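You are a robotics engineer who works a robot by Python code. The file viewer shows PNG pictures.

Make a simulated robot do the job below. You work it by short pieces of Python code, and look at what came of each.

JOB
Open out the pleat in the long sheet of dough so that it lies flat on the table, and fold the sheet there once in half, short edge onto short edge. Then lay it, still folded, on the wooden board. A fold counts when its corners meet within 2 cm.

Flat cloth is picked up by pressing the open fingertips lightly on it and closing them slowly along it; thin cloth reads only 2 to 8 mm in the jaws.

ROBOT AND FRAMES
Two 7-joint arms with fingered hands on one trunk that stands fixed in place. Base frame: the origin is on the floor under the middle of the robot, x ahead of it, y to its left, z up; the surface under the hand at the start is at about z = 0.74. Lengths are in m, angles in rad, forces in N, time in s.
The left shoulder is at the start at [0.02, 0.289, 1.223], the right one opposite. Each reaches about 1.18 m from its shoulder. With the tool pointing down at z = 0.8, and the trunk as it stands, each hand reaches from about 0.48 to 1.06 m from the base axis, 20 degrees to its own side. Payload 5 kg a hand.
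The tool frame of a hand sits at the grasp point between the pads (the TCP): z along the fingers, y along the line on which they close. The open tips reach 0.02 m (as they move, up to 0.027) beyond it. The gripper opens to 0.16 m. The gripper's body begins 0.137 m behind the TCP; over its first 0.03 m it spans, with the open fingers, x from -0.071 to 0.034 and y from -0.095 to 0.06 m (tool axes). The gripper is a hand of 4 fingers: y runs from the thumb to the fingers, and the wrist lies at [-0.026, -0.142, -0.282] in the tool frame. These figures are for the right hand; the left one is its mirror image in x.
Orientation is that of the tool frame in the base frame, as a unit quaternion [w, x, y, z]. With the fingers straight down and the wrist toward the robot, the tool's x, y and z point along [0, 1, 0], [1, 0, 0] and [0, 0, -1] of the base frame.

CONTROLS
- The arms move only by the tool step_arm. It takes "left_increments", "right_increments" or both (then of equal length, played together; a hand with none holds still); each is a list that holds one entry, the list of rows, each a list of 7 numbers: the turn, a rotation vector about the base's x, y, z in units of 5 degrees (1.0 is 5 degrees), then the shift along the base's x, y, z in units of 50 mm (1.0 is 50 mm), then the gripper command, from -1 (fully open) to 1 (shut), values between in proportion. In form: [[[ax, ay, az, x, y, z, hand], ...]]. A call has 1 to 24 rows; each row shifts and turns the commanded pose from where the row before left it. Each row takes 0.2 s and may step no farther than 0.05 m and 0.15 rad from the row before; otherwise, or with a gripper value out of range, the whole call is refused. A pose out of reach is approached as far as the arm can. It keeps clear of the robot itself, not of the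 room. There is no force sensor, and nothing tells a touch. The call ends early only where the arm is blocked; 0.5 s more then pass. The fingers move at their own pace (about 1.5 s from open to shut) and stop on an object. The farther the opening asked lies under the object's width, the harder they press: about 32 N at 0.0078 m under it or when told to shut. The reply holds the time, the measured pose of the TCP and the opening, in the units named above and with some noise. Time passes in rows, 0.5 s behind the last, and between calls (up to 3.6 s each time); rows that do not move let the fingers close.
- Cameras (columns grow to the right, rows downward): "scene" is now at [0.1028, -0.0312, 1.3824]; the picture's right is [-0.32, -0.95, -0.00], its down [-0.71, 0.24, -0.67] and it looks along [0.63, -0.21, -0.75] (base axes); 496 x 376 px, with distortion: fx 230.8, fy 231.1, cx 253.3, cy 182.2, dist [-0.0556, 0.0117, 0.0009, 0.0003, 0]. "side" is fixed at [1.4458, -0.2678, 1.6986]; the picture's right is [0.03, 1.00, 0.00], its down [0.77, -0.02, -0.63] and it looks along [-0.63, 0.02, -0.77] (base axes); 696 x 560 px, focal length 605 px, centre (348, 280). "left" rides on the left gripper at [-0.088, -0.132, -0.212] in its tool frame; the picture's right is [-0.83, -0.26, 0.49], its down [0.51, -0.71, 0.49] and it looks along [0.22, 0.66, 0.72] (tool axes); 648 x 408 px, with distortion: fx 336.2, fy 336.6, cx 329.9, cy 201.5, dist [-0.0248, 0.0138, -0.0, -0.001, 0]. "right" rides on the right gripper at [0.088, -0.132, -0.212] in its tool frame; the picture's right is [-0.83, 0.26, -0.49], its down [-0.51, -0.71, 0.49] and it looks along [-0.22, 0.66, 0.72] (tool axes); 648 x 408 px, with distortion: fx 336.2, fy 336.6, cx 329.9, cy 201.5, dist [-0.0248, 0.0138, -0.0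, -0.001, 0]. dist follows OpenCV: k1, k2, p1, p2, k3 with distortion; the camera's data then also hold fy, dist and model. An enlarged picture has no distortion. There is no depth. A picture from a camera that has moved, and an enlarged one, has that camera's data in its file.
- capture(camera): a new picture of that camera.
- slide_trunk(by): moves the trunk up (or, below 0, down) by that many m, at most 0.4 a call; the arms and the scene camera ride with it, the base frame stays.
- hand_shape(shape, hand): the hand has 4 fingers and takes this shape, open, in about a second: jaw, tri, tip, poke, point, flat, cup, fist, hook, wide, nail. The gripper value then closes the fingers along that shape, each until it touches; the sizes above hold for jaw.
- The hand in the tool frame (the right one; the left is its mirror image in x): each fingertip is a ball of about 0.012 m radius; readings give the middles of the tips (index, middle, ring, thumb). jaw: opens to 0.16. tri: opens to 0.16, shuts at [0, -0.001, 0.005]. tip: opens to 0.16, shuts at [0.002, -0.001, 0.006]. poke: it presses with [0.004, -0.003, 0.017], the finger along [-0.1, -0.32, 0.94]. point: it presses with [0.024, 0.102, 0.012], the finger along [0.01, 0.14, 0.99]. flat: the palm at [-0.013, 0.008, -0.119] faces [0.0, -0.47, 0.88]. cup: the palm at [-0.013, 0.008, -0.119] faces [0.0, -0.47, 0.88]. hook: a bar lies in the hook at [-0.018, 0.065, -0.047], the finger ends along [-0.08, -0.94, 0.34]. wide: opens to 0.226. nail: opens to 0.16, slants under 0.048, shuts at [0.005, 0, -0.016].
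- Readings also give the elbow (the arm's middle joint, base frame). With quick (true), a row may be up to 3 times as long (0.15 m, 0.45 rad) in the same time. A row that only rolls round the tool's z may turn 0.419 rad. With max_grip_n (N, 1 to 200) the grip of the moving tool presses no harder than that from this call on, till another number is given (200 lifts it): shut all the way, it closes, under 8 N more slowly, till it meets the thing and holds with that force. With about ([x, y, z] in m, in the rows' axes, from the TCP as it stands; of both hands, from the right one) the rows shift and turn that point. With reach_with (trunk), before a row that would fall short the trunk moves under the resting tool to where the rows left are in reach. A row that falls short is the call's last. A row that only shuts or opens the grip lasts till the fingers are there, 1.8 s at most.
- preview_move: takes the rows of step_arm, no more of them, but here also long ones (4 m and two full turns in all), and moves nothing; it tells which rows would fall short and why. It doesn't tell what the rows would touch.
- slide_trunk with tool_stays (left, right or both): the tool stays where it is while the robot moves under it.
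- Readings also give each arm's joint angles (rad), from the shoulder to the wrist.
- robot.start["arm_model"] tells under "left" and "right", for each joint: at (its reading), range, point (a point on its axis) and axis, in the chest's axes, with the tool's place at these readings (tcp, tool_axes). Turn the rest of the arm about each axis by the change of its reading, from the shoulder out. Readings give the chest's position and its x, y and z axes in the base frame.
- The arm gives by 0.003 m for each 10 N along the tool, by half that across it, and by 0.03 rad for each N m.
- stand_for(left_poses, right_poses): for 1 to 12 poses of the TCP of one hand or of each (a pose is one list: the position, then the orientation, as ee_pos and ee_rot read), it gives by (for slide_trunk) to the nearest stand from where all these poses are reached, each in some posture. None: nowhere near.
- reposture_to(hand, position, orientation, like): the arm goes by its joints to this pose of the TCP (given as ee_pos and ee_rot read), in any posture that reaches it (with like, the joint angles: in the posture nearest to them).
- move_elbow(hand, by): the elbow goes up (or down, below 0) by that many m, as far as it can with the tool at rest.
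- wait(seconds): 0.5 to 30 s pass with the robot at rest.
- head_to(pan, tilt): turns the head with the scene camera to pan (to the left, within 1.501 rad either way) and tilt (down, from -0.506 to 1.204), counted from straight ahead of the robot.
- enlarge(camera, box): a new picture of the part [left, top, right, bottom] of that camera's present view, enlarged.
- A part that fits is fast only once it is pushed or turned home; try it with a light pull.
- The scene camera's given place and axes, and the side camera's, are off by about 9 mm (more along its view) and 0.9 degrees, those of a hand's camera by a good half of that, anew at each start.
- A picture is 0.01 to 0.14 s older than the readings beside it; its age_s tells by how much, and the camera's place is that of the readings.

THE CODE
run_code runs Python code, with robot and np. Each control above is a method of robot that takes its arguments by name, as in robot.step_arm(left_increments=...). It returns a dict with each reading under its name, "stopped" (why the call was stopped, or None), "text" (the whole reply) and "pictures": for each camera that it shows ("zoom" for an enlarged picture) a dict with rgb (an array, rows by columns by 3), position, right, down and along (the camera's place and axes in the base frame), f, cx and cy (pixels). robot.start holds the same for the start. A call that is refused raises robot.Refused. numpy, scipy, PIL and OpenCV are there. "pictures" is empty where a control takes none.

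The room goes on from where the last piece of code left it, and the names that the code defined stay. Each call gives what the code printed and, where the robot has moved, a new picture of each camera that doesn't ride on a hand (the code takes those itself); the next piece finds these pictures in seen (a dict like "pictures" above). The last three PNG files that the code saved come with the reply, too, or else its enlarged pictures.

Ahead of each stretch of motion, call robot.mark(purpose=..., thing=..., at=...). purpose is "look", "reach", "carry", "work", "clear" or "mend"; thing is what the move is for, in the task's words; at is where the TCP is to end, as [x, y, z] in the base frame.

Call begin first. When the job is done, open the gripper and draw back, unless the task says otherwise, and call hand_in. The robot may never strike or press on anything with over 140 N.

Request:
begin()

```text
The code runs in /workdir/runs/start0.
clock: 0.0
left_ee_pos: [0.6969, 0.1353, 1.0317]
left_ee_rot: [-0.001, 0.706, 0.708, 0.0]
left_finger_gap: 0.1596
left_shape: jaw
left_fingertips: [[-0.0105, 0.0907, 0.0042], [0.0186, 0.0919, 0.0058], [0.0481, 0.0932, 0.0004], [-0.0003, -0.0935, 0.0028]]
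left_joint angles: [2.693, -0.279, 0.075, 1.927, 0.552, -0.112, -0.265]
left_elbow: [0.2379, 0.1653, 1.5958]
right_ee_pos: [0.6899, -0.4635, 1.0134]
right_ee_rot: [-0.002, 0.706, 0.708, 0.0]
right_finger_gap: 0.1596
right_shape: jaw
right_fingertips: [[0.0109, 0.0911, 0.0051], [-0.0189, 0.0921, 0.0055], [-0.0482, 0.0922, 0.0007], [-0.0004, -0.0928, 0.0033]]
right_joint angles: [2.691, 0.401, -0.155, 1.894, -0.34, -0.112, -0.089]
right_elbow: [0.2286, -0.4688, 1.5788]
trunk travel left (down, up): [-0.225, 0.465]
chest position: [0.0101, -0.0034, 1.2226]
chest axes: [[1.0, 0.0002, -0.0071], [-0.0002, 1.0, 0.0024], [0.0071, -0.0024, 1.0]]
head pan, tilt: [-0.323, 0.834]
at 0 s; pictures: scene, side
```

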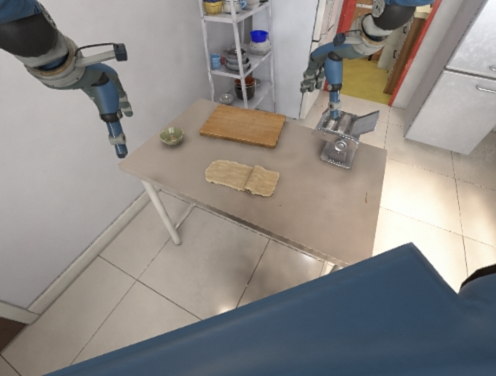

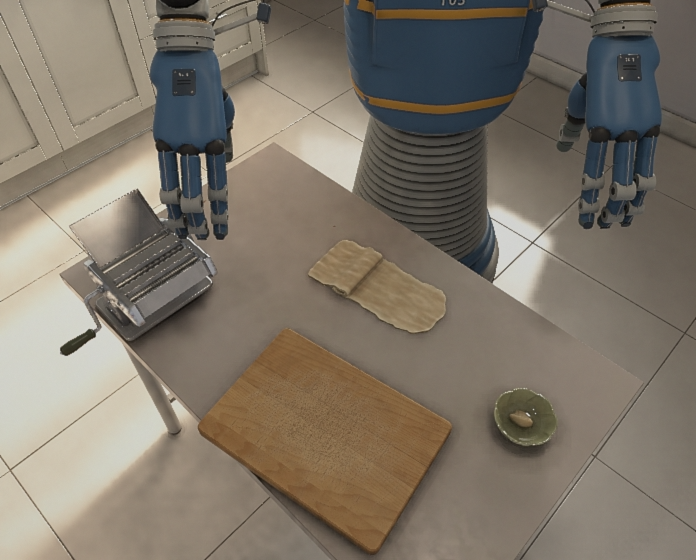

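```python
import numpy as np, cv2
from PIL import Image
print(robot.start.keys())
for k,v in robot.start['pictures'].items():
    print(k,{a:(b if a!='rgb' else b.shape) for a,b in v.items()})
z1=robot.enlarge(camera='side',box=[295,220,460,350])
z2=robot.enlarge(camera='scene',box=[195,140,295,215])
for z in (z1,z2):
    print({a:(b if a!='rgb' else b.shape) for a,b in z['pictures']['zoom'].items()})
Image.fromarray(z1['pictures']['zoom']['rgb']).save('z1.png')
Image.fromarray(z2['pictures']['zoom']['rgb']).save('z2.png')
print(robot.start['arm_model'])
```

```text
dict_keys(['stopped', 'text', 'clock', 'left_ee_pos', 'left_ee_rot', 'left_finger_gap', 'left_shape', 'left_fingertips', 'left_joint angles', 'left_elbow', 'right_ee_pos', 'right_ee_rot', 'right_finger_gap', 'right_shape', 'right_fingertips', 'right_joint angles', 'right_elbow', 'trunk travel left (down, up)', 'chest position', 'chest axes', 'head pan, tilt', 'pictures', 'arm_model'])
scene {'position': array([ 0.1028, -0.0312,  1.3824]), 'right': array([-3.170e-01, -9.484e-01, -1.000e-04]), 'down': array([-0.7071,  0.2364, -0.6665]), 'along': array([ 0.6321, -0.2112, -0.7455]), 'f': 230.8, 'cx': 253.3, 'cy': 182.2, 'fy': 231.1, 'dist': array([-0.0556,  0.0117,  0.0009,  0.0003,  0.    ]), 'model': 'radial', 'age_s': 0.123, 'rgb': (376, 496, 3)}
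right {'position': array([ 0.5556, -0.3748,  1.2268]), 'right': array([ 0.259 , -0.8349,  0.4857]), 'down': array([-0.7099, -0.5055, -0.4905]), 'along': array([ 0.655 , -0.2177, -0.7237]), 'f': 336.2, 'cx': 329.9, 'cy': 201.5, 'fy': 336.6, 'dist': array([-0.0248,  0.0138, -0.    , -0.001 ,  0.    ]), 'model': 'radial', 'age_s': 0.103, 'rgb': (408, 648, 3)}
left {'position': array([0.5649, 0.0462, 1.2437]), 'right': array([-0.2593, -0.8335, -0.488 ]), 'down': array([-0.7099,  0.5071, -0.4889]), 'along': array([ 0.6549,  0.2196, -0.7231]), 'f': 336.2, 'cx': 329.9, 'cy': 201.5, 'fy': 336.6, 'dist': array([-0.0248,  0.0138, -0.    , -0.001 ,  0.    ]), 'model': 'radial', 'age_s': 0.101, 'rgb': (408, 648, 3)}
side {'position': array([ 1.4458, -0.2678,  1.6986]), 'right': array([0.032 , 0.9995, 0.    ]), 'down': array([ 0.7724, -0.0247, -0.6347]), 'along': array([-0.6343,  0.0203, -0.7728]), 'f': 604.9, 'cx': 348.0, 'cy': 280.0, 'age_s': 0.107, 'rgb': (560, 696, 3)}
{'position': array([ 1.4458, -0.2678,  1.6986]), 'right': array([0.032 , 0.9995, 0.    ]), 'down': array([ 0.7724, -0.0247, -0.6347]), 'along': array([-0.6343,  0.0203, -0.7728]), 'f': 2551.4, 'cx': 223.6, 'cy': 258.9, 'age_s': 0.107, 'rgb': (560, 696, 3)}
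{'position': array([ 0.1028, -0.0312,  1.3824]), 'right': array([-3.170e-01, -9.484e-01, -1.000e-04]), 'down': array([-0.7071,  0.2364, -0.6665]), 'along': array([ 0.6321, -0.2112, -0.7455]), 'f': 1138.8, 'cx': 289.3, 'cy': 210.9, 'age_s': 0.123, 'rgb': (375, 496, 3)}
{'left': {'at': [2.69304, -0.2796, 0.07575, 1.92684, 0.55205, -0.1117, -0.26477], 'range': [[-1.15192, 2.96706], [-0.40143, 2.56563], [-2.56563, 2.56563], [0.03491, 2.51327], [-2.86234, 2.86234], [-2.00713, 2.00713], [-3.00197, 3.00197]], 'point': [[0.0113, 0.2112, 0.0005], [0.0114, 0.2921, 0.0003], [0.0664, 0.2553, 0.117], [0.2259, 0.167, 0.3738], [0.3416, 0.1607, 0.3016], [0.5363, 0.1681, 0.0995], [0.5699, 0.1679, 0.056]], 'axis': [[0.0, -1.0, 0.0024], [-0.9041, 0.0011, 0.4272], [-0.4106, 0.2739, -0.8697], [0.186, 0.9589, 0.2142], [-0.6935, -0.0263, 0.72], [0.2066, -0.9646, 0.1638], [-0.6122, 0.0031, 0.7907]], 'slides': [False, False, False, False, False, False, False], 'tcp': [0.6824, 0.1406, -0.1805], 'tool_axes': [[0.0002, 1.0, -0.0037], [0.9999, -0.0002, 0.0131], [0.0131, -0.0037, -0.9999]]}, 'right': {'at': [2.69182, 0.40055, -0.15499, 1.89403, -0.33999, -0.1124, -0.08936], 'range': [[-1.15192, 2.96706], [-0.40143, 2.56563], [-2.56563, 2.56563], [0.03491, 2.51327], [-2.86234, 2.86234], [-2.00713, 2.00713], [-3.00197, 3.00197]], 'point': [[0.0113, -0.2052, 0.0015], [0.0113, -0.2861, 0.0017], [0.0643, -0.3381, 0.1135], [0.2178, -0.4645, 0.3577], [0.3323, -0.4805, 0.2851], [0.5279, -0.4841, 0.0838], [0.5616, -0.4843, 0.0403]], 'axis': [[0.0, -1.0, 0.0024], [0.9036, -0.0011, -0.4283], [0.3944, -0.388, 0.833], [0.3046, 0.9105, 0.2798], [0.6968, -0.0127, -0.7172], [-0.0707, -0.9962, -0.051], [0.6123, -0.003, -0.7906]], 'slides': [False, False, False, False, False, False, False], 'tcp': [0.674, -0.4588, -0.1964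], 'tool_axes': [[0.0002, 1.0, -0.0036], [0.9999, -0.0001, 0.0132], [0.0132, -0.0036, -0.9999]]}}
at 0 s; pictures: z1.png, z2.png
```

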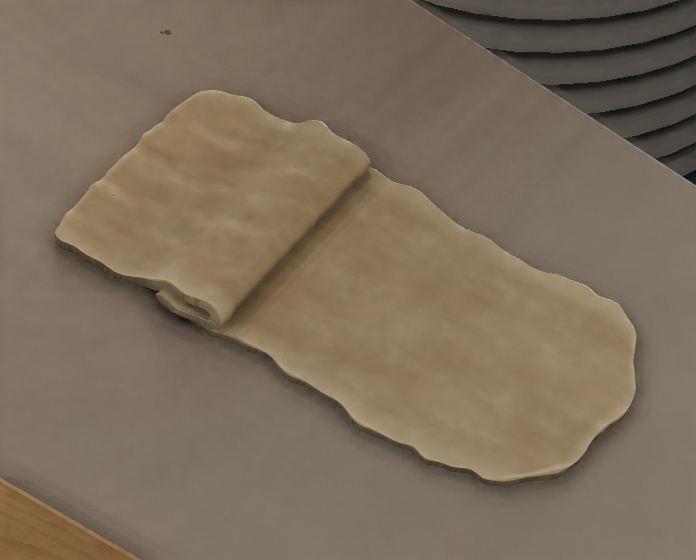

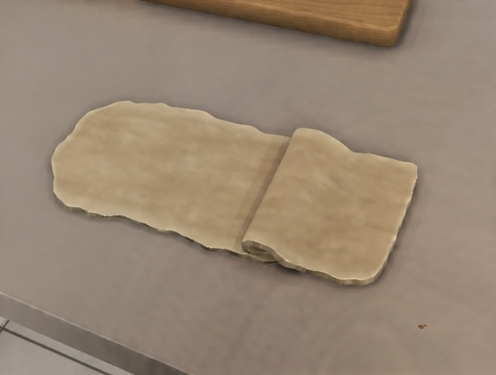

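```python
P0=robot.start['pictures']
ZS=z1['pictures']['zoom']; ZC=z2['pictures']['zoom']
z3=robot.enlarge(camera='side',box=[300,255,385,315])['pictures']['zoom']
Image.fromarray(z3['rgb']).save('z3.png')
Image.fromarray(P0['left']['rgb']).save('l.png')
Image.fromarray(P0['right']['rgb']).save('r.png')
```

```text
at 0 s; pictures: z3.png, l.png, r.png
```

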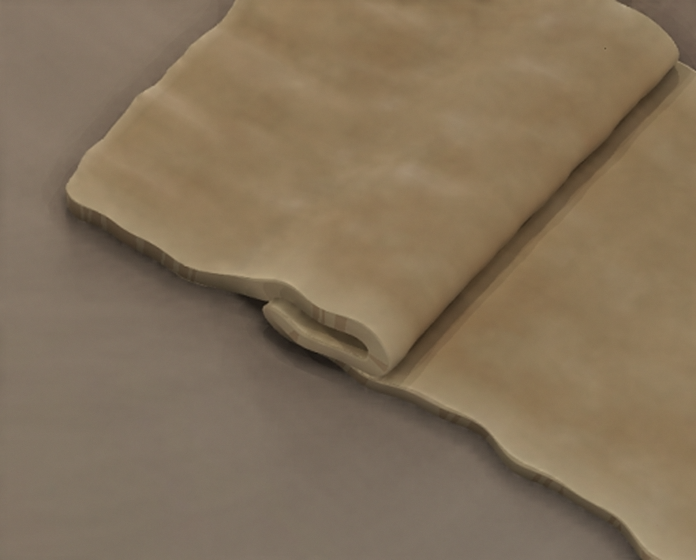

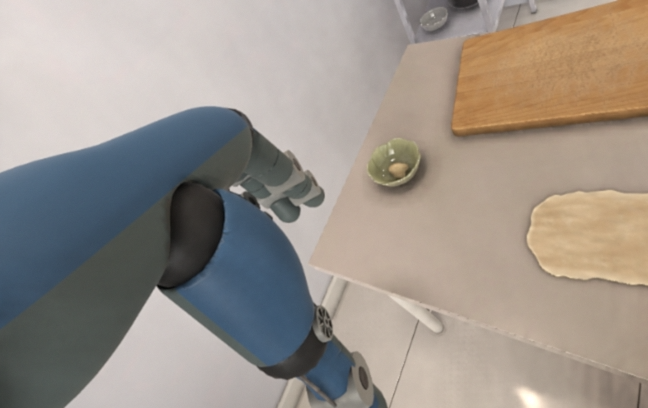

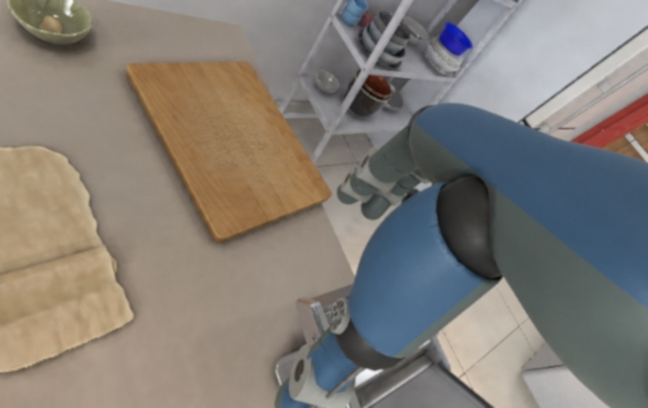

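```python
def ray(c,u,v):
    fx=c['f']; fy=c.get('fy',fx)
    if 'dist' in c and c['dist'] is not None:
        K=np.array([[fx,0,c['cx']],[0,fy,c['cy']],[0,0,1.]])
        p=cv2.undistortPoints(np.array([[[u,v]]],float),K,np.array(c['dist'],float))[0,0]
    else: p=[(u-c['cx'])/fx,(v-c['cy'])/fy]
    d=np.array(c['along'])+p[0]*np.array(c['right'])+p[1]*np.array(c['down'])
    return np.array(c['position']),d/np.linalg.norm(d)
def hit(c,u,v,z):
    o,d=ray(c,u,v); return o+d*(z-o[2])/d[2]
def proj(c,P):
    P=np.atleast_2d(P)-np.array(c['position'])
    X=np.stack([P@c['right'],P@c['down'],P@c['along']],1)
    fx=c['f']; fy=c.get('fy',fx)
    K=np.array([[fx,0,c['cx']],[0,fy,c['cy']],[0,0,1.]])
    d=np.array(c['dist'],float) if 'dist' in c else np.zeros(5)
    return cv2.projectPoints(X.reshape(-1,1,3),np.zeros(3),np.zeros(3),K,d)[0].reshape(-1,2)
def tri(obs):
    A=np.zeros((3,3));b=np.zeros(3);rs=[]
    for c,u,v in obs:
        o,d=ray(c,u,v);M=np.eye(3)-np.outer(d,d);A+=M;b+=M@o;rs.append((o,M))
    p=np.linalg.solve(A,b)
    return p,[round(float(np.linalg.norm(M@(p-o))),4) for o,M in rs]
def ortho(c,z,x0=0.35,x1=1.05,y0=-0.65,y1=0.25,s=1000):
    # picture up = +x, picture left=+y
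    xs=np.arange(x1,x0,-1/s); ys=np.arange(y1,y0,-1/s)
    X,Y=np.meshgrid(xs,ys,indexing='ij')
    P=np.stack([X.ravel(),Y.ravel(),np.full(X.size,z)],1)
    uv=proj(c,P).reshape(X.shape+(2,)).astype(np.float32)
    im=cv2.remap(np.ascontiguousarray(c['rgb']),uv[...,0],uv[...,1],cv2.INTER_CUBIC)
    for x in np.arange(np.ceil(x0/0.05)*0.05,x1,0.05):
        r=int(round((x1-x)*s)); cv2.line(im,(0,r),(12,r),(255,0,0),1); cv2.putText(im,'%.2f'%x,(14,r+4),0,0.4,(255,255,0),1)
        for y in np.arange(np.ceil(y0/0.05)*0.05,y1,0.05):
            cv2.drawMarker(im,(int(round((y1-y)*s)),r),(0,0,255),cv2.MARKER_CROSS,5,1)
    for y in np.arange(np.ceil(y0/0.05)*0.05,y1,0.05):
        cc=int(round((y1-y)*s)); cv2.putText(im,'%.2f'%y,(cc-16,12),0,0.38,(255,255,0),1)
    return im
np.set_printoptions(precision=4,suppress=True)
print(tri([(ZS,165,32),(ZC,422,326)]))
print(tri([(ZS,56,234),(ZC,417,165),(P0['right'],133,316)]))
print(tri([(P0['side'],288,329),(P0['right'],218,238),(P0['scene'],276,145)]))
print(tri([(P0['side'],452,425),(P0['right'],127,65),(P0['left'],452,129),(P0['scene'],199,131)]))
print(tri([(P0['side'],643,381),(P0['left'],309,262),(P0['scene'],119,165)]))
Image.fromarray(ortho(P0['side'],0.74)).save('o1.png')
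Image.fromarray(ortho(P0['scene'],0.74)).save('o2.png')
a=ortho(P0['left'],0.74);b=ortho(P0['right'],0.74)
Image.fromarray(np.where((np.arange(a.shape[1])<400)[None,:,None],a,b)).save('o3.png')
```

```text
(array([ 0.512 , -0.2663,  0.747 ]), [0.0022, 0.0022])
(array([ 0.6558, -0.3258,  0.7507]), [0.0053, 0.0066, 0.0092])
(array([ 0.7959, -0.3649,  0.7649]), [0.0057, 0.0072, 0.0017])
(array([ 1.0023, -0.0785,  0.7593]), [0.0063, 0.0128, 0.0062, 0.0066])
(array([0.913 , 0.2791, 0.741 ]), [0.0017, 0.0015, 0.0026])
at 0 s; pictures: o1.png, o2.png, o3.png
```

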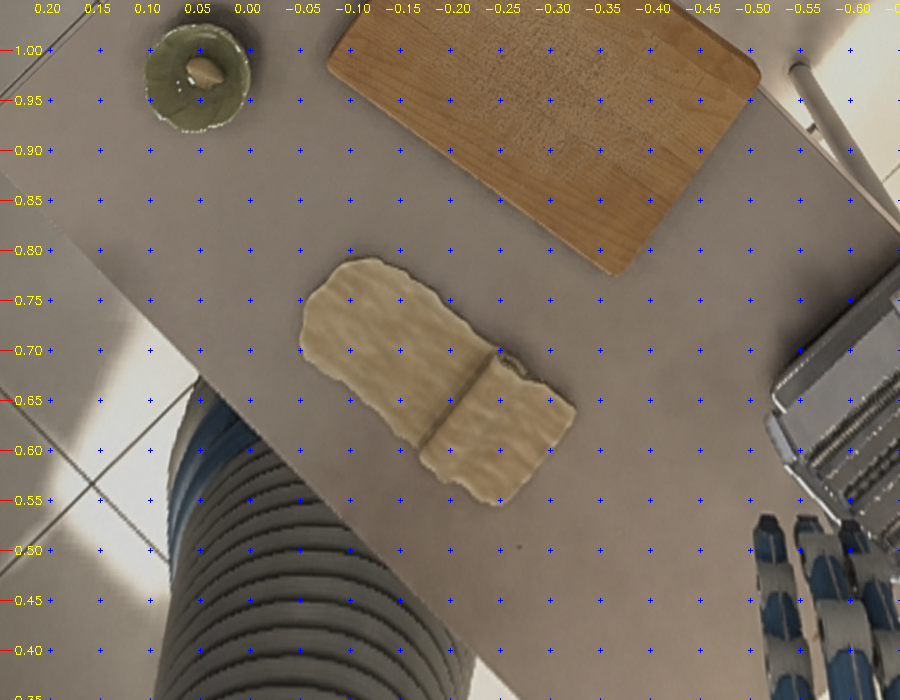

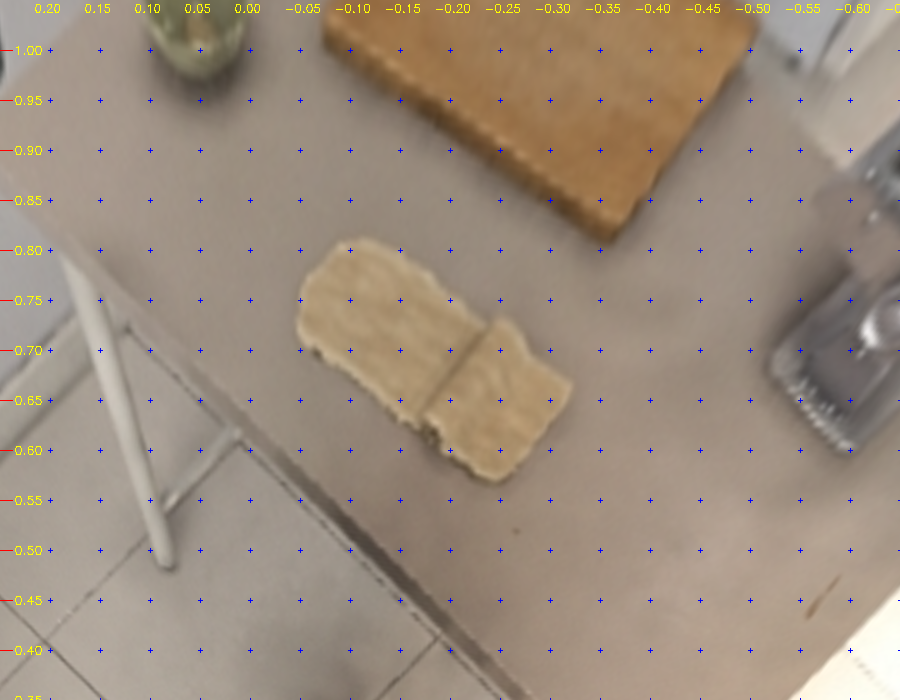

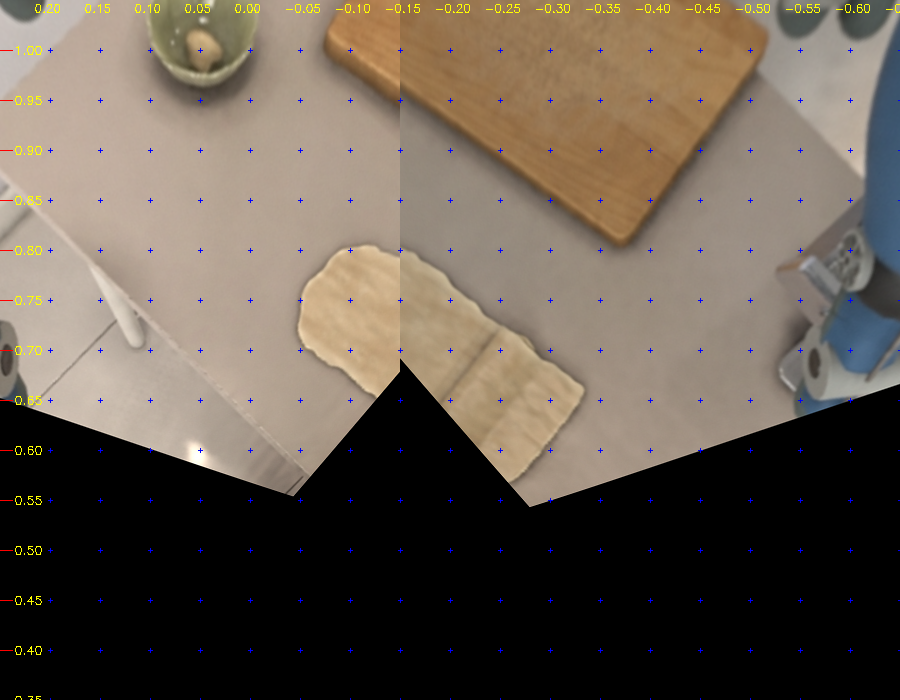

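```python
def ortho_uv(c,z,O,ang,u0,u1,v0,v1,s=2500,grid=0.02):
    U=np.array([np.cos(ang),np.sin(ang),0]);V=np.array([-np.sin(ang),np.cos(ang),0])
    us=np.arange(u0,u1,1/s);vs=np.arange(v1,v0,-1/s)
    B,A=np.meshgrid(vs,us,indexing='ij')
    P=np.array([O[0],O[1],z])+A.reshape(-1,1)*U+B.reshape(-1,1)*V
    uv=proj(c,P).reshape(A.shape+(2,)).astype(np.float32)
    im=cv2.remap(np.ascontiguousarray(c['rgb']),uv[...,0],uv[...,1],cv2.INTER_CUBIC)
    for a in np.arange(np.ceil(u0/grid-1e-6)*grid,u1,grid):
        cc=int(round((a-u0)*s)); cv2.putText(im,'%d'%round(a*100),(cc-8,12),0,0.4,(255,255,0),1)
        for b in np.arange(np.ceil(v0/grid-1e-6)*grid,v1,grid):
            cv2.drawMarker(im,(cc,int(round((v1-b)*s))),(0,0,255),cv2.MARKER_CROSS,5,1)
    for b in np.arange(np.ceil(v0/grid-1e-6)*grid,v1,grid):
        cv2.putText(im,'%d'%round(b*100),(2,int(round((v1-b)*s))+4),0,0.4,(255,255,0),1)
    return im
O=np.array([0.68,-0.18]);ang=np.radians(53)
a=ortho_uv(ZS,0.748,O,ang,-0.2,0.2,-0.09,0.09);b=ortho_uv(ZC,0.748,O,ang,-0.2,0.2,-0.09,0.09)
Image.fromarray(np.vstack([a,b])).save('o1.png')
zr=robot.enlarge(camera='side',box=[140,160,260,256])['pictures']['zoom']
zl=robot.enlarge(camera='side',box=[545,115,695,236])['pictures']['zoom']
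from scipy.spatial.transform import Rotation as Rot
def q2R(q): return Rot.from_quat([q[1],q[2],q[3],q[0]]).as_matrix()
def tips(r,h): return np.array(r[h+'_ee_pos'])+np.array(r[h+'_fingertips'])@q2R(r[h+'_ee_rot']).T
for z,h,n in((zr,'right','a.png'),(zl,'left','b.png')):
    im=z['rgb'].copy()
    for t,p in zip(tips(robot.start,h),proj(z,tips(robot.start,h))):
        cv2.circle(im,(int(p[0]),int(p[1])),int(0.012*z['f']/((t-z['position'])@z['along'])),(255,0,0),1); print(p)
    Image.fromarray(im).save(n)
```

```text
[448.0249 436.9856]
[337.5263 443.6786]
[224.9276 434.6558]
[471.2976  -6.0879]
[190.9553 490.7099]
[275.9427 494.38  ]
[369.2992 483.4993]
[ 80.6073 141.2601]
at 0 s; pictures: o1.png, a.png, b.png
```

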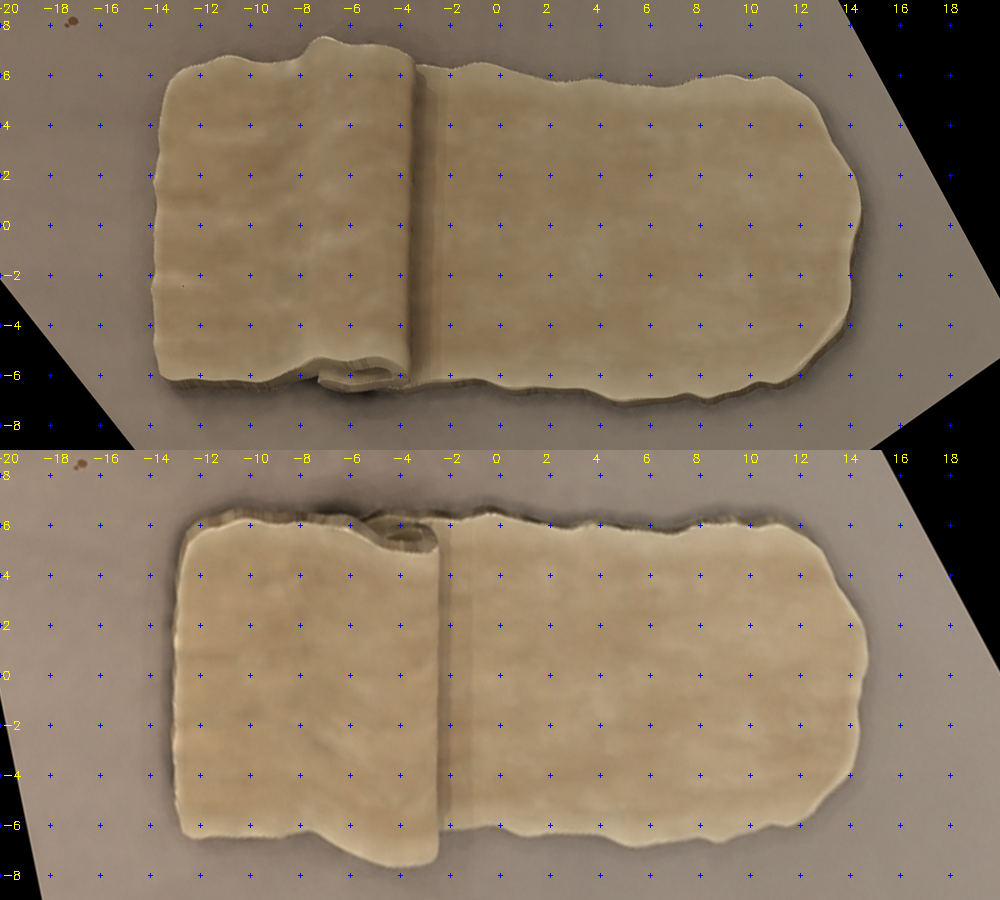

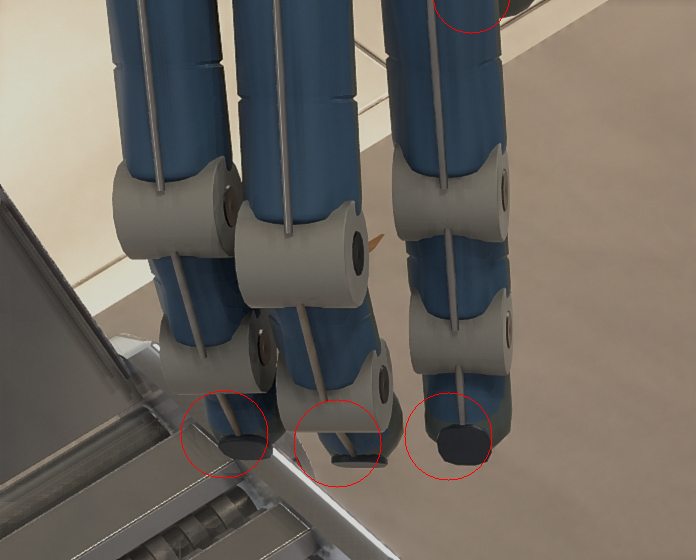

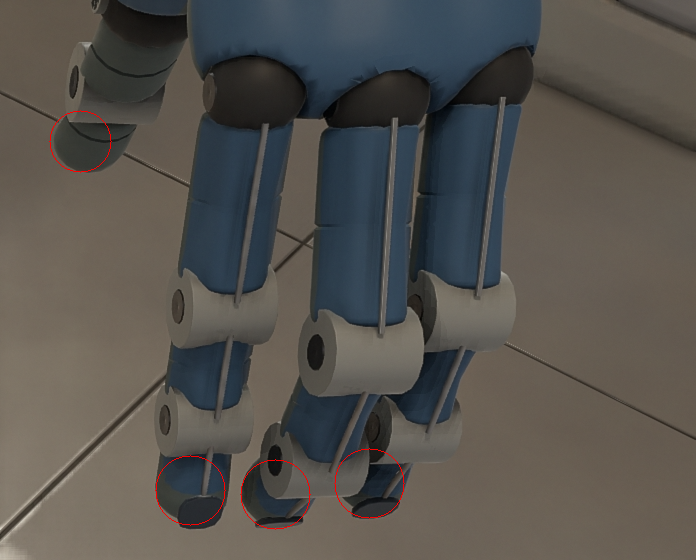

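```python
U=np.array([np.cos(ang),np.sin(ang),0]);V=np.array([-np.sin(ang),np.cos(ang),0]);Z=np.array([0,0,1.])
def W(u,v,z): return np.array([O[0],O[1],0])+u*U+v*V+z*Z
def toUV(p):
    p=np.atleast_2d(p)-np.array([O[0],O[1],0]); return np.squeeze(np.stack([p@U,p@V,p[:,2]],1))
R0=np.array([[0,1,0],[1,0,0],[0,0,-1.]]).T
def Rtool(yaw,pitch=0,roll=0):
    # pitch>0: the fingers' side rises (tool z swings toward tool y)
    return Rot.from_euler('z',yaw).as_matrix()@R0@Rot.from_euler('x',-pitch).as_matrix()@Rot.from_euler('y',roll).as_matrix()
def R2q(R):
    q=Rot.from_matrix(R).as_quat(); return [q[3],q[0],q[1],q[2]]
def gcmd(gap): return float(np.clip(1-gap/0.08,-1,1))
cmd={h:dict(p=np.array(robot.start[h+'_ee_pos']),R=q2R(robot.start[h+'_ee_rot']),g=-1.0) for h in('left','right')}
def mkrows(h,poses):
    p,R=cmd[h]['p'].copy(),cmd[h]['R'].copy();rows=[]
    for (p2,R2,g) in poses:
        rv=Rot.from_matrix(R2@R.T).as_rotvec()
        rows.append([float(x) for x in list(rv/np.radians(5))+list((np.array(p2)-p)/0.05)+[g]]);p,R=np.array(p2),R2
    return rows
def interp(h,p,R,g,n,ease=True,start=None):
    p0,Ra,g0=start if start else (cmd[h]['p'],cmd[h]['R'],cmd[h]['g'])
    rv=Rot.from_matrix(R@Ra.T).as_rotvec();out=[]
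    for i in range(1,n+1):
        t=i/n; s=(0.5*t+0.5*(0.5-0.5*np.cos(np.pi*t))) if ease else t
        out.append((p0+(np.array(p)-p0)*s,Rot.from_rotvec(rv*s).as_matrix()@Ra,g0+(g-g0)*s))
    return out
last=robot.start
def show(r,h='right'):
    print('t',r['clock'],'stopped',r['stopped'],'pos uvz',toUV(r[h+'_ee_pos']),'err',np.array(r[h+'_ee_pos'])-cmd[h]['p'],'rot err',Rot.from_matrix(q2R(r[h+'_ee_rot'])@cmd[h]['R'].T).as_rotvec(),'gap',r[h+'_finger_gap'])
    print(' tips tool',np.array(r[h+'_fingertips']).tolist());print(' tips uvz',np.round(toUV(tips(r,h)),4).tolist())
def play(h,poses,**kw):
    global last
    rows=mkrows(h,poses)
    r=robot.step_arm(**{h+'_increments':[rows]},**kw)
    cmd[h]=dict(p=np.array(poses[-1][0]),R=poses[-1][1],g=poses[-1][2]);last=r
    show(r,h)
    if r['stopped']: print(r['text'])
    return r
def prev(h,poses):
    r=robot.preview_move(**{h+'_increments':[mkrows(h,poses)]});print(r['text']);return r
def cap(c): return robot.capture(camera=c)['pictures'][c]
def zoom(c,box): return robot.enlarge(camera=c,box=[int(b) for b in box])['pictures']['zoom']
def zoomat(c,P,w):
    pic=cap(c);u,v=proj(pic,P)[0];H,Wd=pic['rgb'].shape[:2];h=w*H/Wd
    l=np.clip(u-w/2,0,Wd-w);t=np.clip(v-h/2,0,H-h)
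    return zoom(c,[l,t,l+w,t+h])
def save(im,n,s=1):
    if isinstance(im,dict): im=im['rgb']
    if s!=1: im=cv2.resize(im,None,fx=s,fy=s,interpolation=cv2.INTER_CUBIC)
    Image.fromarray(im).save(n)
Rg=Rtool(ang)
print(Rg, Rtool(ang,0.3)[:,2])
tgt=W(-0.122,0.004,0.825)
poses=interp('right',tgt,Rg,gcmd(0.042),10)
prev('right',poses)
print(robot.stand_for(right_poses=[list(W(-0.2,0,0.76))+R2q(Rg),list(W(0.14,0,0.76))+R2q(Rg),[0.93,-0.36,0.79]+R2q(Rg),[1.03,-0.21,0.96]+R2q(Rg)])['text'])
```

```text
[[-0.7986  0.6018  0.    ]
 [ 0.6018  0.7986  0.    ]
 [ 0.      0.     -1.    ]] [ 0.1778  0.236  -0.9553]
every row is in reach
right fingertips at the last pose, as now bent (base frame): [[0.647, -0.195, 0.822], [0.671, -0.213, 0.821], [0.695, -0.229, 0.827], [0.544, -0.348, 0.824]]
by: None
at 0 s; pictures: scene, side
```

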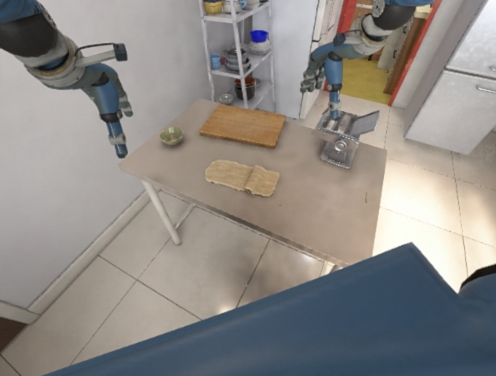

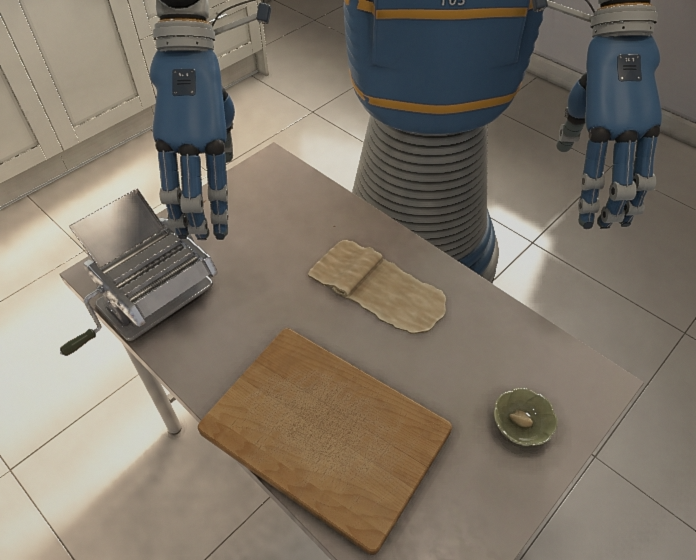

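```python
Bc=np.array([0.995,-0.295,0.765]);print(toUV(Bc))
for name,p in [('sq',W(-0.2,0,0.76)),('round',W(0.14,0,0.76)),('b-end',W(-0.01,-0.30,0.79)),('b-start',W(0.17,-0.30,0.96)),('b-start2',W(0.12,-0.28,0.96)),('b-end+',W(0.17,-0.30,0.79))]:
    for pitch in (0,0.4):
        for h in ('right','left'):
            print(name,p,pitch,h,robot.stand_for(**{h+'_poses':[list(p)+R2q(Rtool(ang,pitch))]})['text'].replace('\n',' '))
```

```text
[ 0.0977 -0.3208  0.765 ]
sq [ 0.5596 -0.3397  0.76  ] 0 right by: 0.0
sq [ 0.5596 -0.3397  0.76  ] 0 left by: None
sq [ 0.5596 -0.3397  0.76  ] 0.4 right by: 0.0
sq [ 0.5596 -0.3397  0.76  ] 0.4 left by: None
round [ 0.7643 -0.0682  0.76  ] 0 right by: -0.1
round [ 0.7643 -0.0682  0.76  ] 0 left by: -0.1
round [ 0.7643 -0.0682  0.76  ] 0.4 right by: 0.0
round [ 0.7643 -0.0682  0.76  ] 0.4 left by: -0.2
b-end [ 0.9136 -0.3685  0.79  ] 0 right by: None
b-end [ 0.9136 -0.3685  0.79  ] 0 left by: None
b-end [ 0.9136 -0.3685  0.79  ] 0.4 right by: None
b-end [ 0.9136 -0.3685  0.79  ] 0.4 left by: None
b-start [ 1.0219 -0.2248  0.96  ] 0 right by: None
b-start [ 1.0219 -0.2248  0.96  ] 0 left by: None
b-start [ 1.0219 -0.2248  0.96  ] 0.4 right by: None
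b-start [ 1.0219 -0.2248  0.96  ] 0.4 left by: None
b-start2 [ 0.9758 -0.2527  0.96  ] 0 right by: None
b-start2 [ 0.9758 -0.2527  0.96  ] 0 left by: None
b-start2 [ 0.9758 -0.2527  0.96  ] 0.4 right by: None
b-start2 [ 0.9758 -0.2527  0.96  ] 0.4 left by: None
b-end+ [ 1.0219 -0.2248  0.79  ] 0 right by: None
b-end+ [ 1.0219 -0.2248  0.79  ] 0 left by: None
b-end+ [ 1.0219 -0.2248  0.79  ] 0.4 right by: None
b-end+ [ 1.0219 -0.2248  0.79  ] 0.4 left by: None
at 0 s; pictures: scene, side
```

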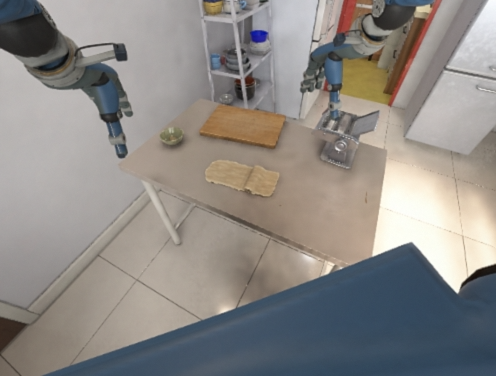

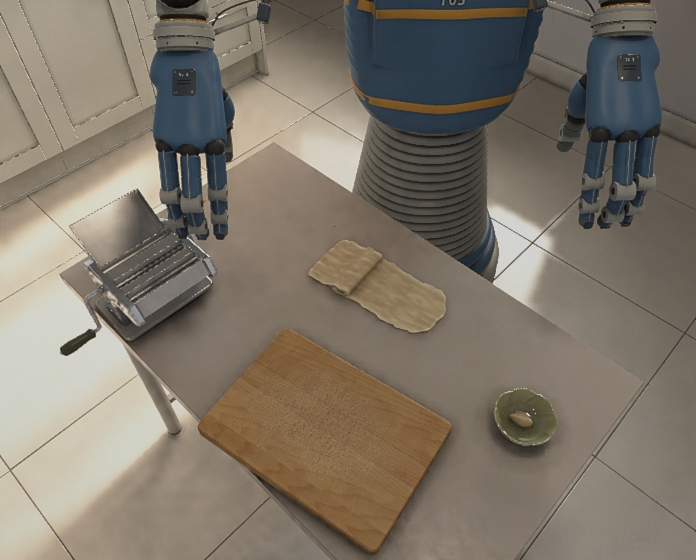

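```python
def sf(p,R,h='right'): return robot.stand_for(**{h+'_poses':[list(p)+R2q(R)]})['text'].replace('\n',' ')
for yaw in (40,30,20,0):
    d=np.array([np.cos(np.radians(yaw)),np.sin(np.radians(yaw)),0])
    c=W(0.08,-0.31,0)
    for pitch in (0,0.3,0.6,0.9):
        R=Rtool(np.radians(yaw),pitch)
        print(yaw,pitch,'end',sf(c-0.07*d+0.79*Z,R),'| start',sf(c+0.08*d+0.94*Z,R))
for pitch in (-0.15,0,0.15):
    print(pitch,sf(W(0.13,0,0.76),Rtool(ang,pitch)),sf(W(0.0,0,0.92),Rtool(ang,pitch)),sf(W(-0.2,0,0.78),Rtool(ang,pitch+0.6)))
```

```text
40 0 end by: None | start by: None
40 0.3 end by: -0.1 | start by: None
40 0.6 end by: -0.2 | start by: None
40 0.9 end by: -0.2 | start by: -0.2
30 0 end by: -0.1 | start by: None
30 0.3 end by: -0.2 | start by: None
30 0.6 end by: -0.2 | start by: -0.1
30 0.9 end by: -0.2 | start by: -0.2
20 0 end by: -0.1 | start by: None
20 0.3 end by: -0.2 | start by: None
20 0.6 end by: -0.1 | start by: -0.1
20 0.9 end by: -0.1 | start by: -0.2
0 0 end by: -0.1 | start by: None
0 0.3 end by: -0.1 | start by: 0.0
0 0.6 end by: 0.0 | start by: -0.1
0 0.9 end by: 0.0 | start by: -0.2
-0.15 by: -0.1 by: 0.0 by: 0.0
0 by: -0.1 by: 0.0 by: 0.0
0.15 by: 0.0 by: 0.0 by: 0.0
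at 0 s; pictures: scene, side
```

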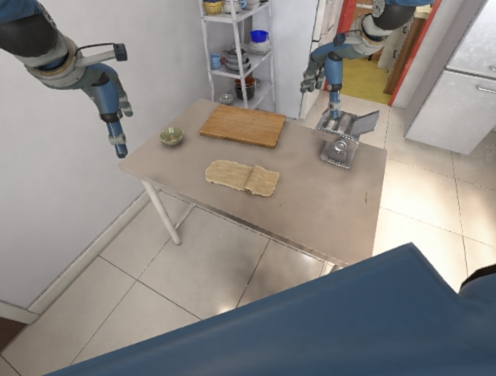

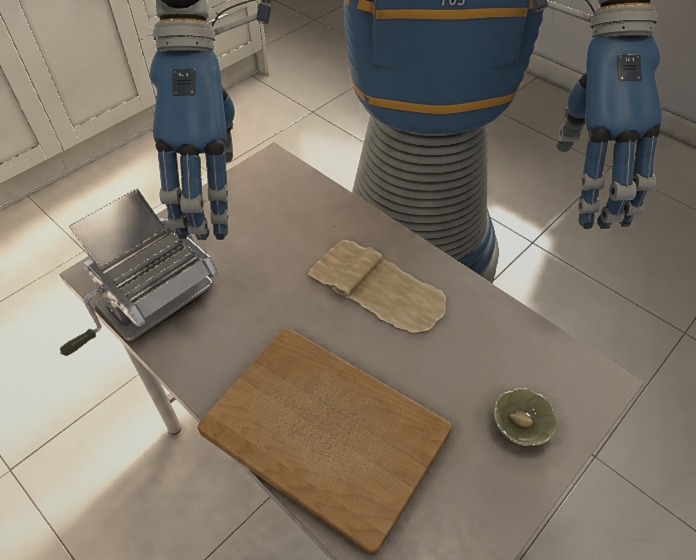

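```python
robot.mark(purpose='reach',thing='square end of the sheet of dough',at=list(W(-0.122,0.004,0.765)))
r=play('right',interp('right',W(-0.122,0.004,0.955),Rg,gcmd(0.042),9))
H1=cap('right');r1=r
r=robot.slide_trunk(by=-0.13);print(r['text']);r2=r
H2=cap('right')
save(H1,'a.png',1.5);save(H2,'b.png',1.5)
```

```text
t 2.5 stopped None pos uvz [-0.1248  0.0049  0.9564] err [-0.0024 -0.0017  0.0014] rot err [-0.     -0.0063  0.0004] gap 0.0414
 tips tool [[0.009, 0.0287, 0.0056], [-0.0188, 0.0307, 0.0059], [-0.047, 0.0338, -0.0002], [0.0009, -0.0321, 0.0042]]
 tips uvz [[-0.0961, 0.0139, 0.9509], [-0.094, -0.0139, 0.9507], [-0.091, -0.0421, 0.957], [-0.1569, 0.0058, 0.9521]]
clock: 4.8
left_ee_pos: [0.6967, 0.1368, 0.9016]
left_ee_rot: [-0.001, 0.706, 0.708, 0.0]
left_finger_gap: 0.1596
left_shape: jaw
left_fingertips: [[-0.0105, 0.0907, 0.0042], [0.0186, 0.0919, 0.0058], [0.0481, 0.0932, 0.0004], [-0.0003, -0.0935, 0.0028]]
left_joint angles: [2.691, -0.281, 0.075, 1.922, 0.531, -0.117, -0.243]
left_elbow: [0.238, 0.1622, 1.4638]
right_ee_pos: [0.6023, -0.2758, 0.829]
right_ee_rot: [0.001, 0.321, 0.947, 0.002]
right_finger_gap: 0.0415
right_shape: jaw
right_fingertips: [[0.0095, 0.0342, 0.0049], [-0.019, 0.0334, 0.0054], [-0.047, 0.0338, -0.0002], [-0.0005, -0.034, 0.0049]]
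right_joint angles: [2.519, 0.768, 0.325, 2.007, -0.637, -0.34, -0.642]
right_elbow: [0.2407, -0.5899, 1.342]
trunk travel left (down, up): [-0.095, 0.595]
chest position: [0.0065, -0.0033, 1.0924]
chest axes: [[1.0, 0.0, -0.0068], [0.0, 1.0, 0.0022], [0.0068, -0.0022, 1.0]]
head pan, tilt: [-0.323, 0.834]
at 5 s; pictures: scene, side, a.png, b.png
```

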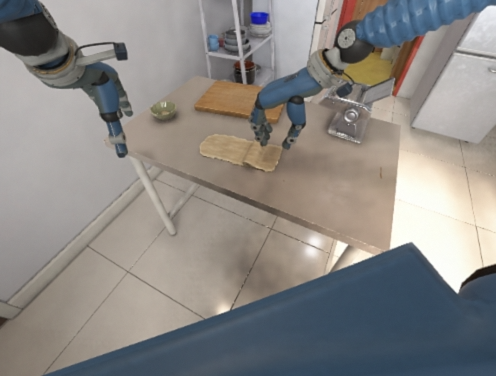

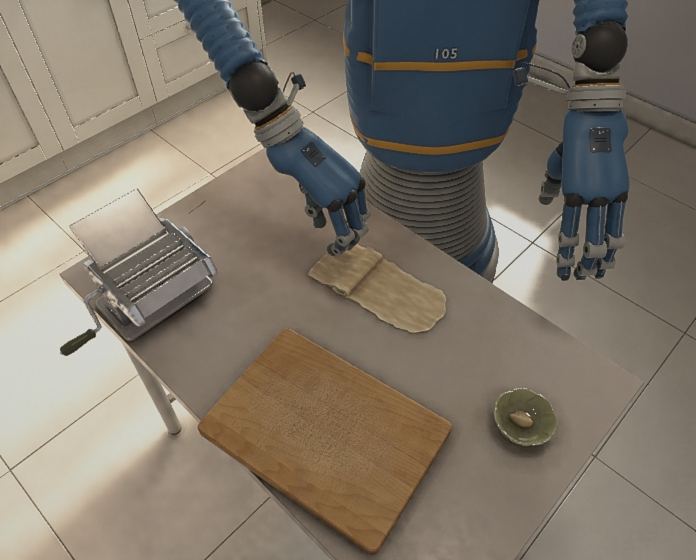

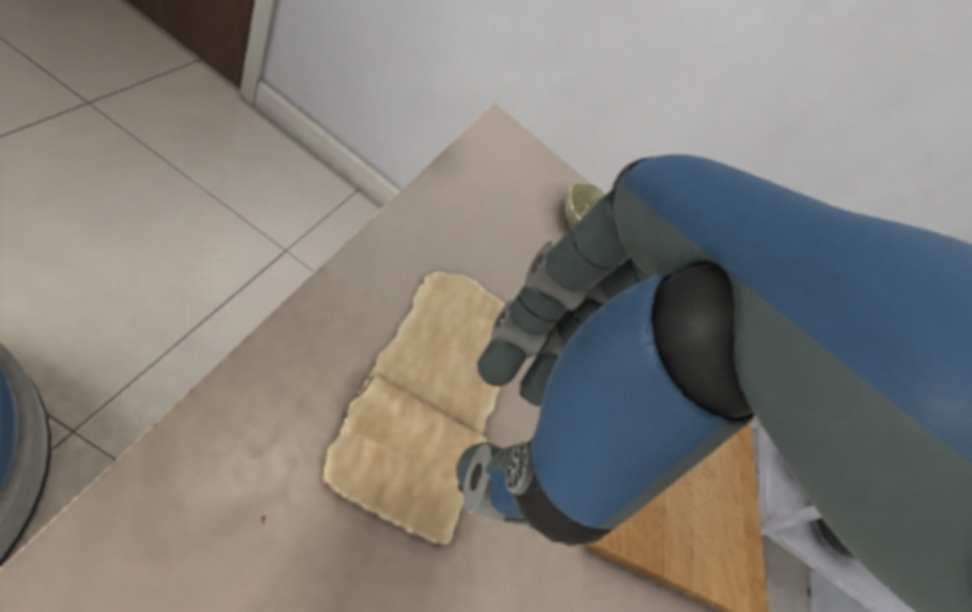

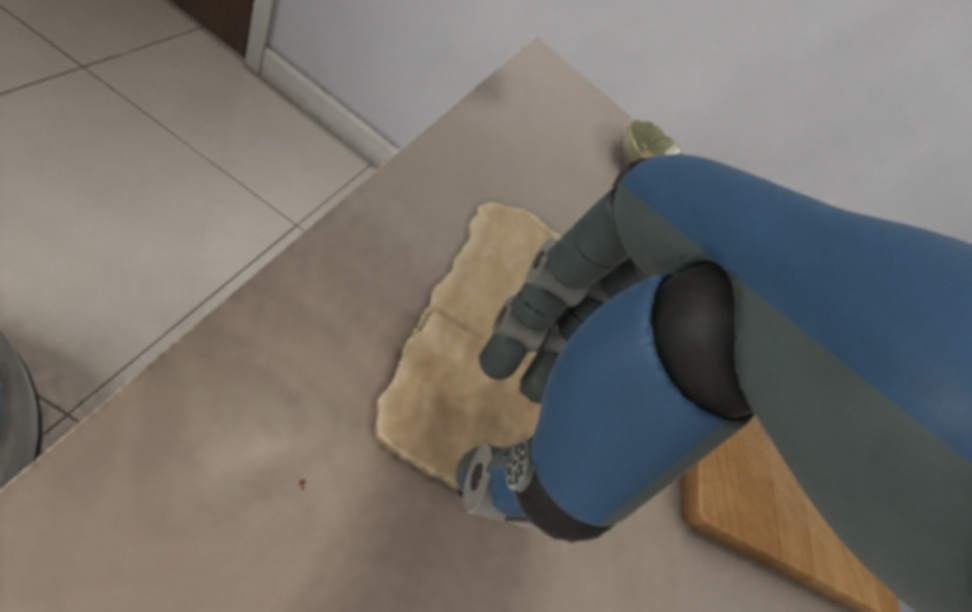

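```python
spot=np.array([0.512,-0.2663,0.747])
zc2=zoomat('scene',W(-0.12,0.0,0.79),95)
zs2=zoomat('side',W(-0.12,0.0,0.79),120)
zh2=zoom('right',[180,200,400,339])
def overlay(z,r,h='right',col=(255,0,0)):
    im=z['rgb'].copy()
    for t,p in zip(tips(r,h),proj(z,tips(r,h))):
        cv2.circle(im,(int(round(p[0])),int(round(p[1]))),int(0.012*z['f']/((t-z['position'])@z['along'])),col,1)
    return im
for z,n in((zc2,'a.png'),(zs2,'b.png'),(zh2,'c.png')):
    print(proj(z,tips(r2,'right')),proj(z,spot));save(overlay(z,r2),n,1.5)
```

```text
[[197.9563 149.3555]
 [213.1352 122.0555]
 [226.0614  87.7491]
 [317.3829 163.5913]] [[293.9464 355.4473]]
[[447.6251 229.4457]
 [396.6749 279.1407]
 [347.7954 318.3976]
 [271.9751 164.1682]] [[377.407  173.0026]]
[[463.7886 110.1552]
 [543.4528 160.2817]
 [631.8844 196.9782]
 [429.2392 349.3229]] [[ 40.8534 341.1004]]
at 5 s; pictures: a.png, b.png, c.png
```

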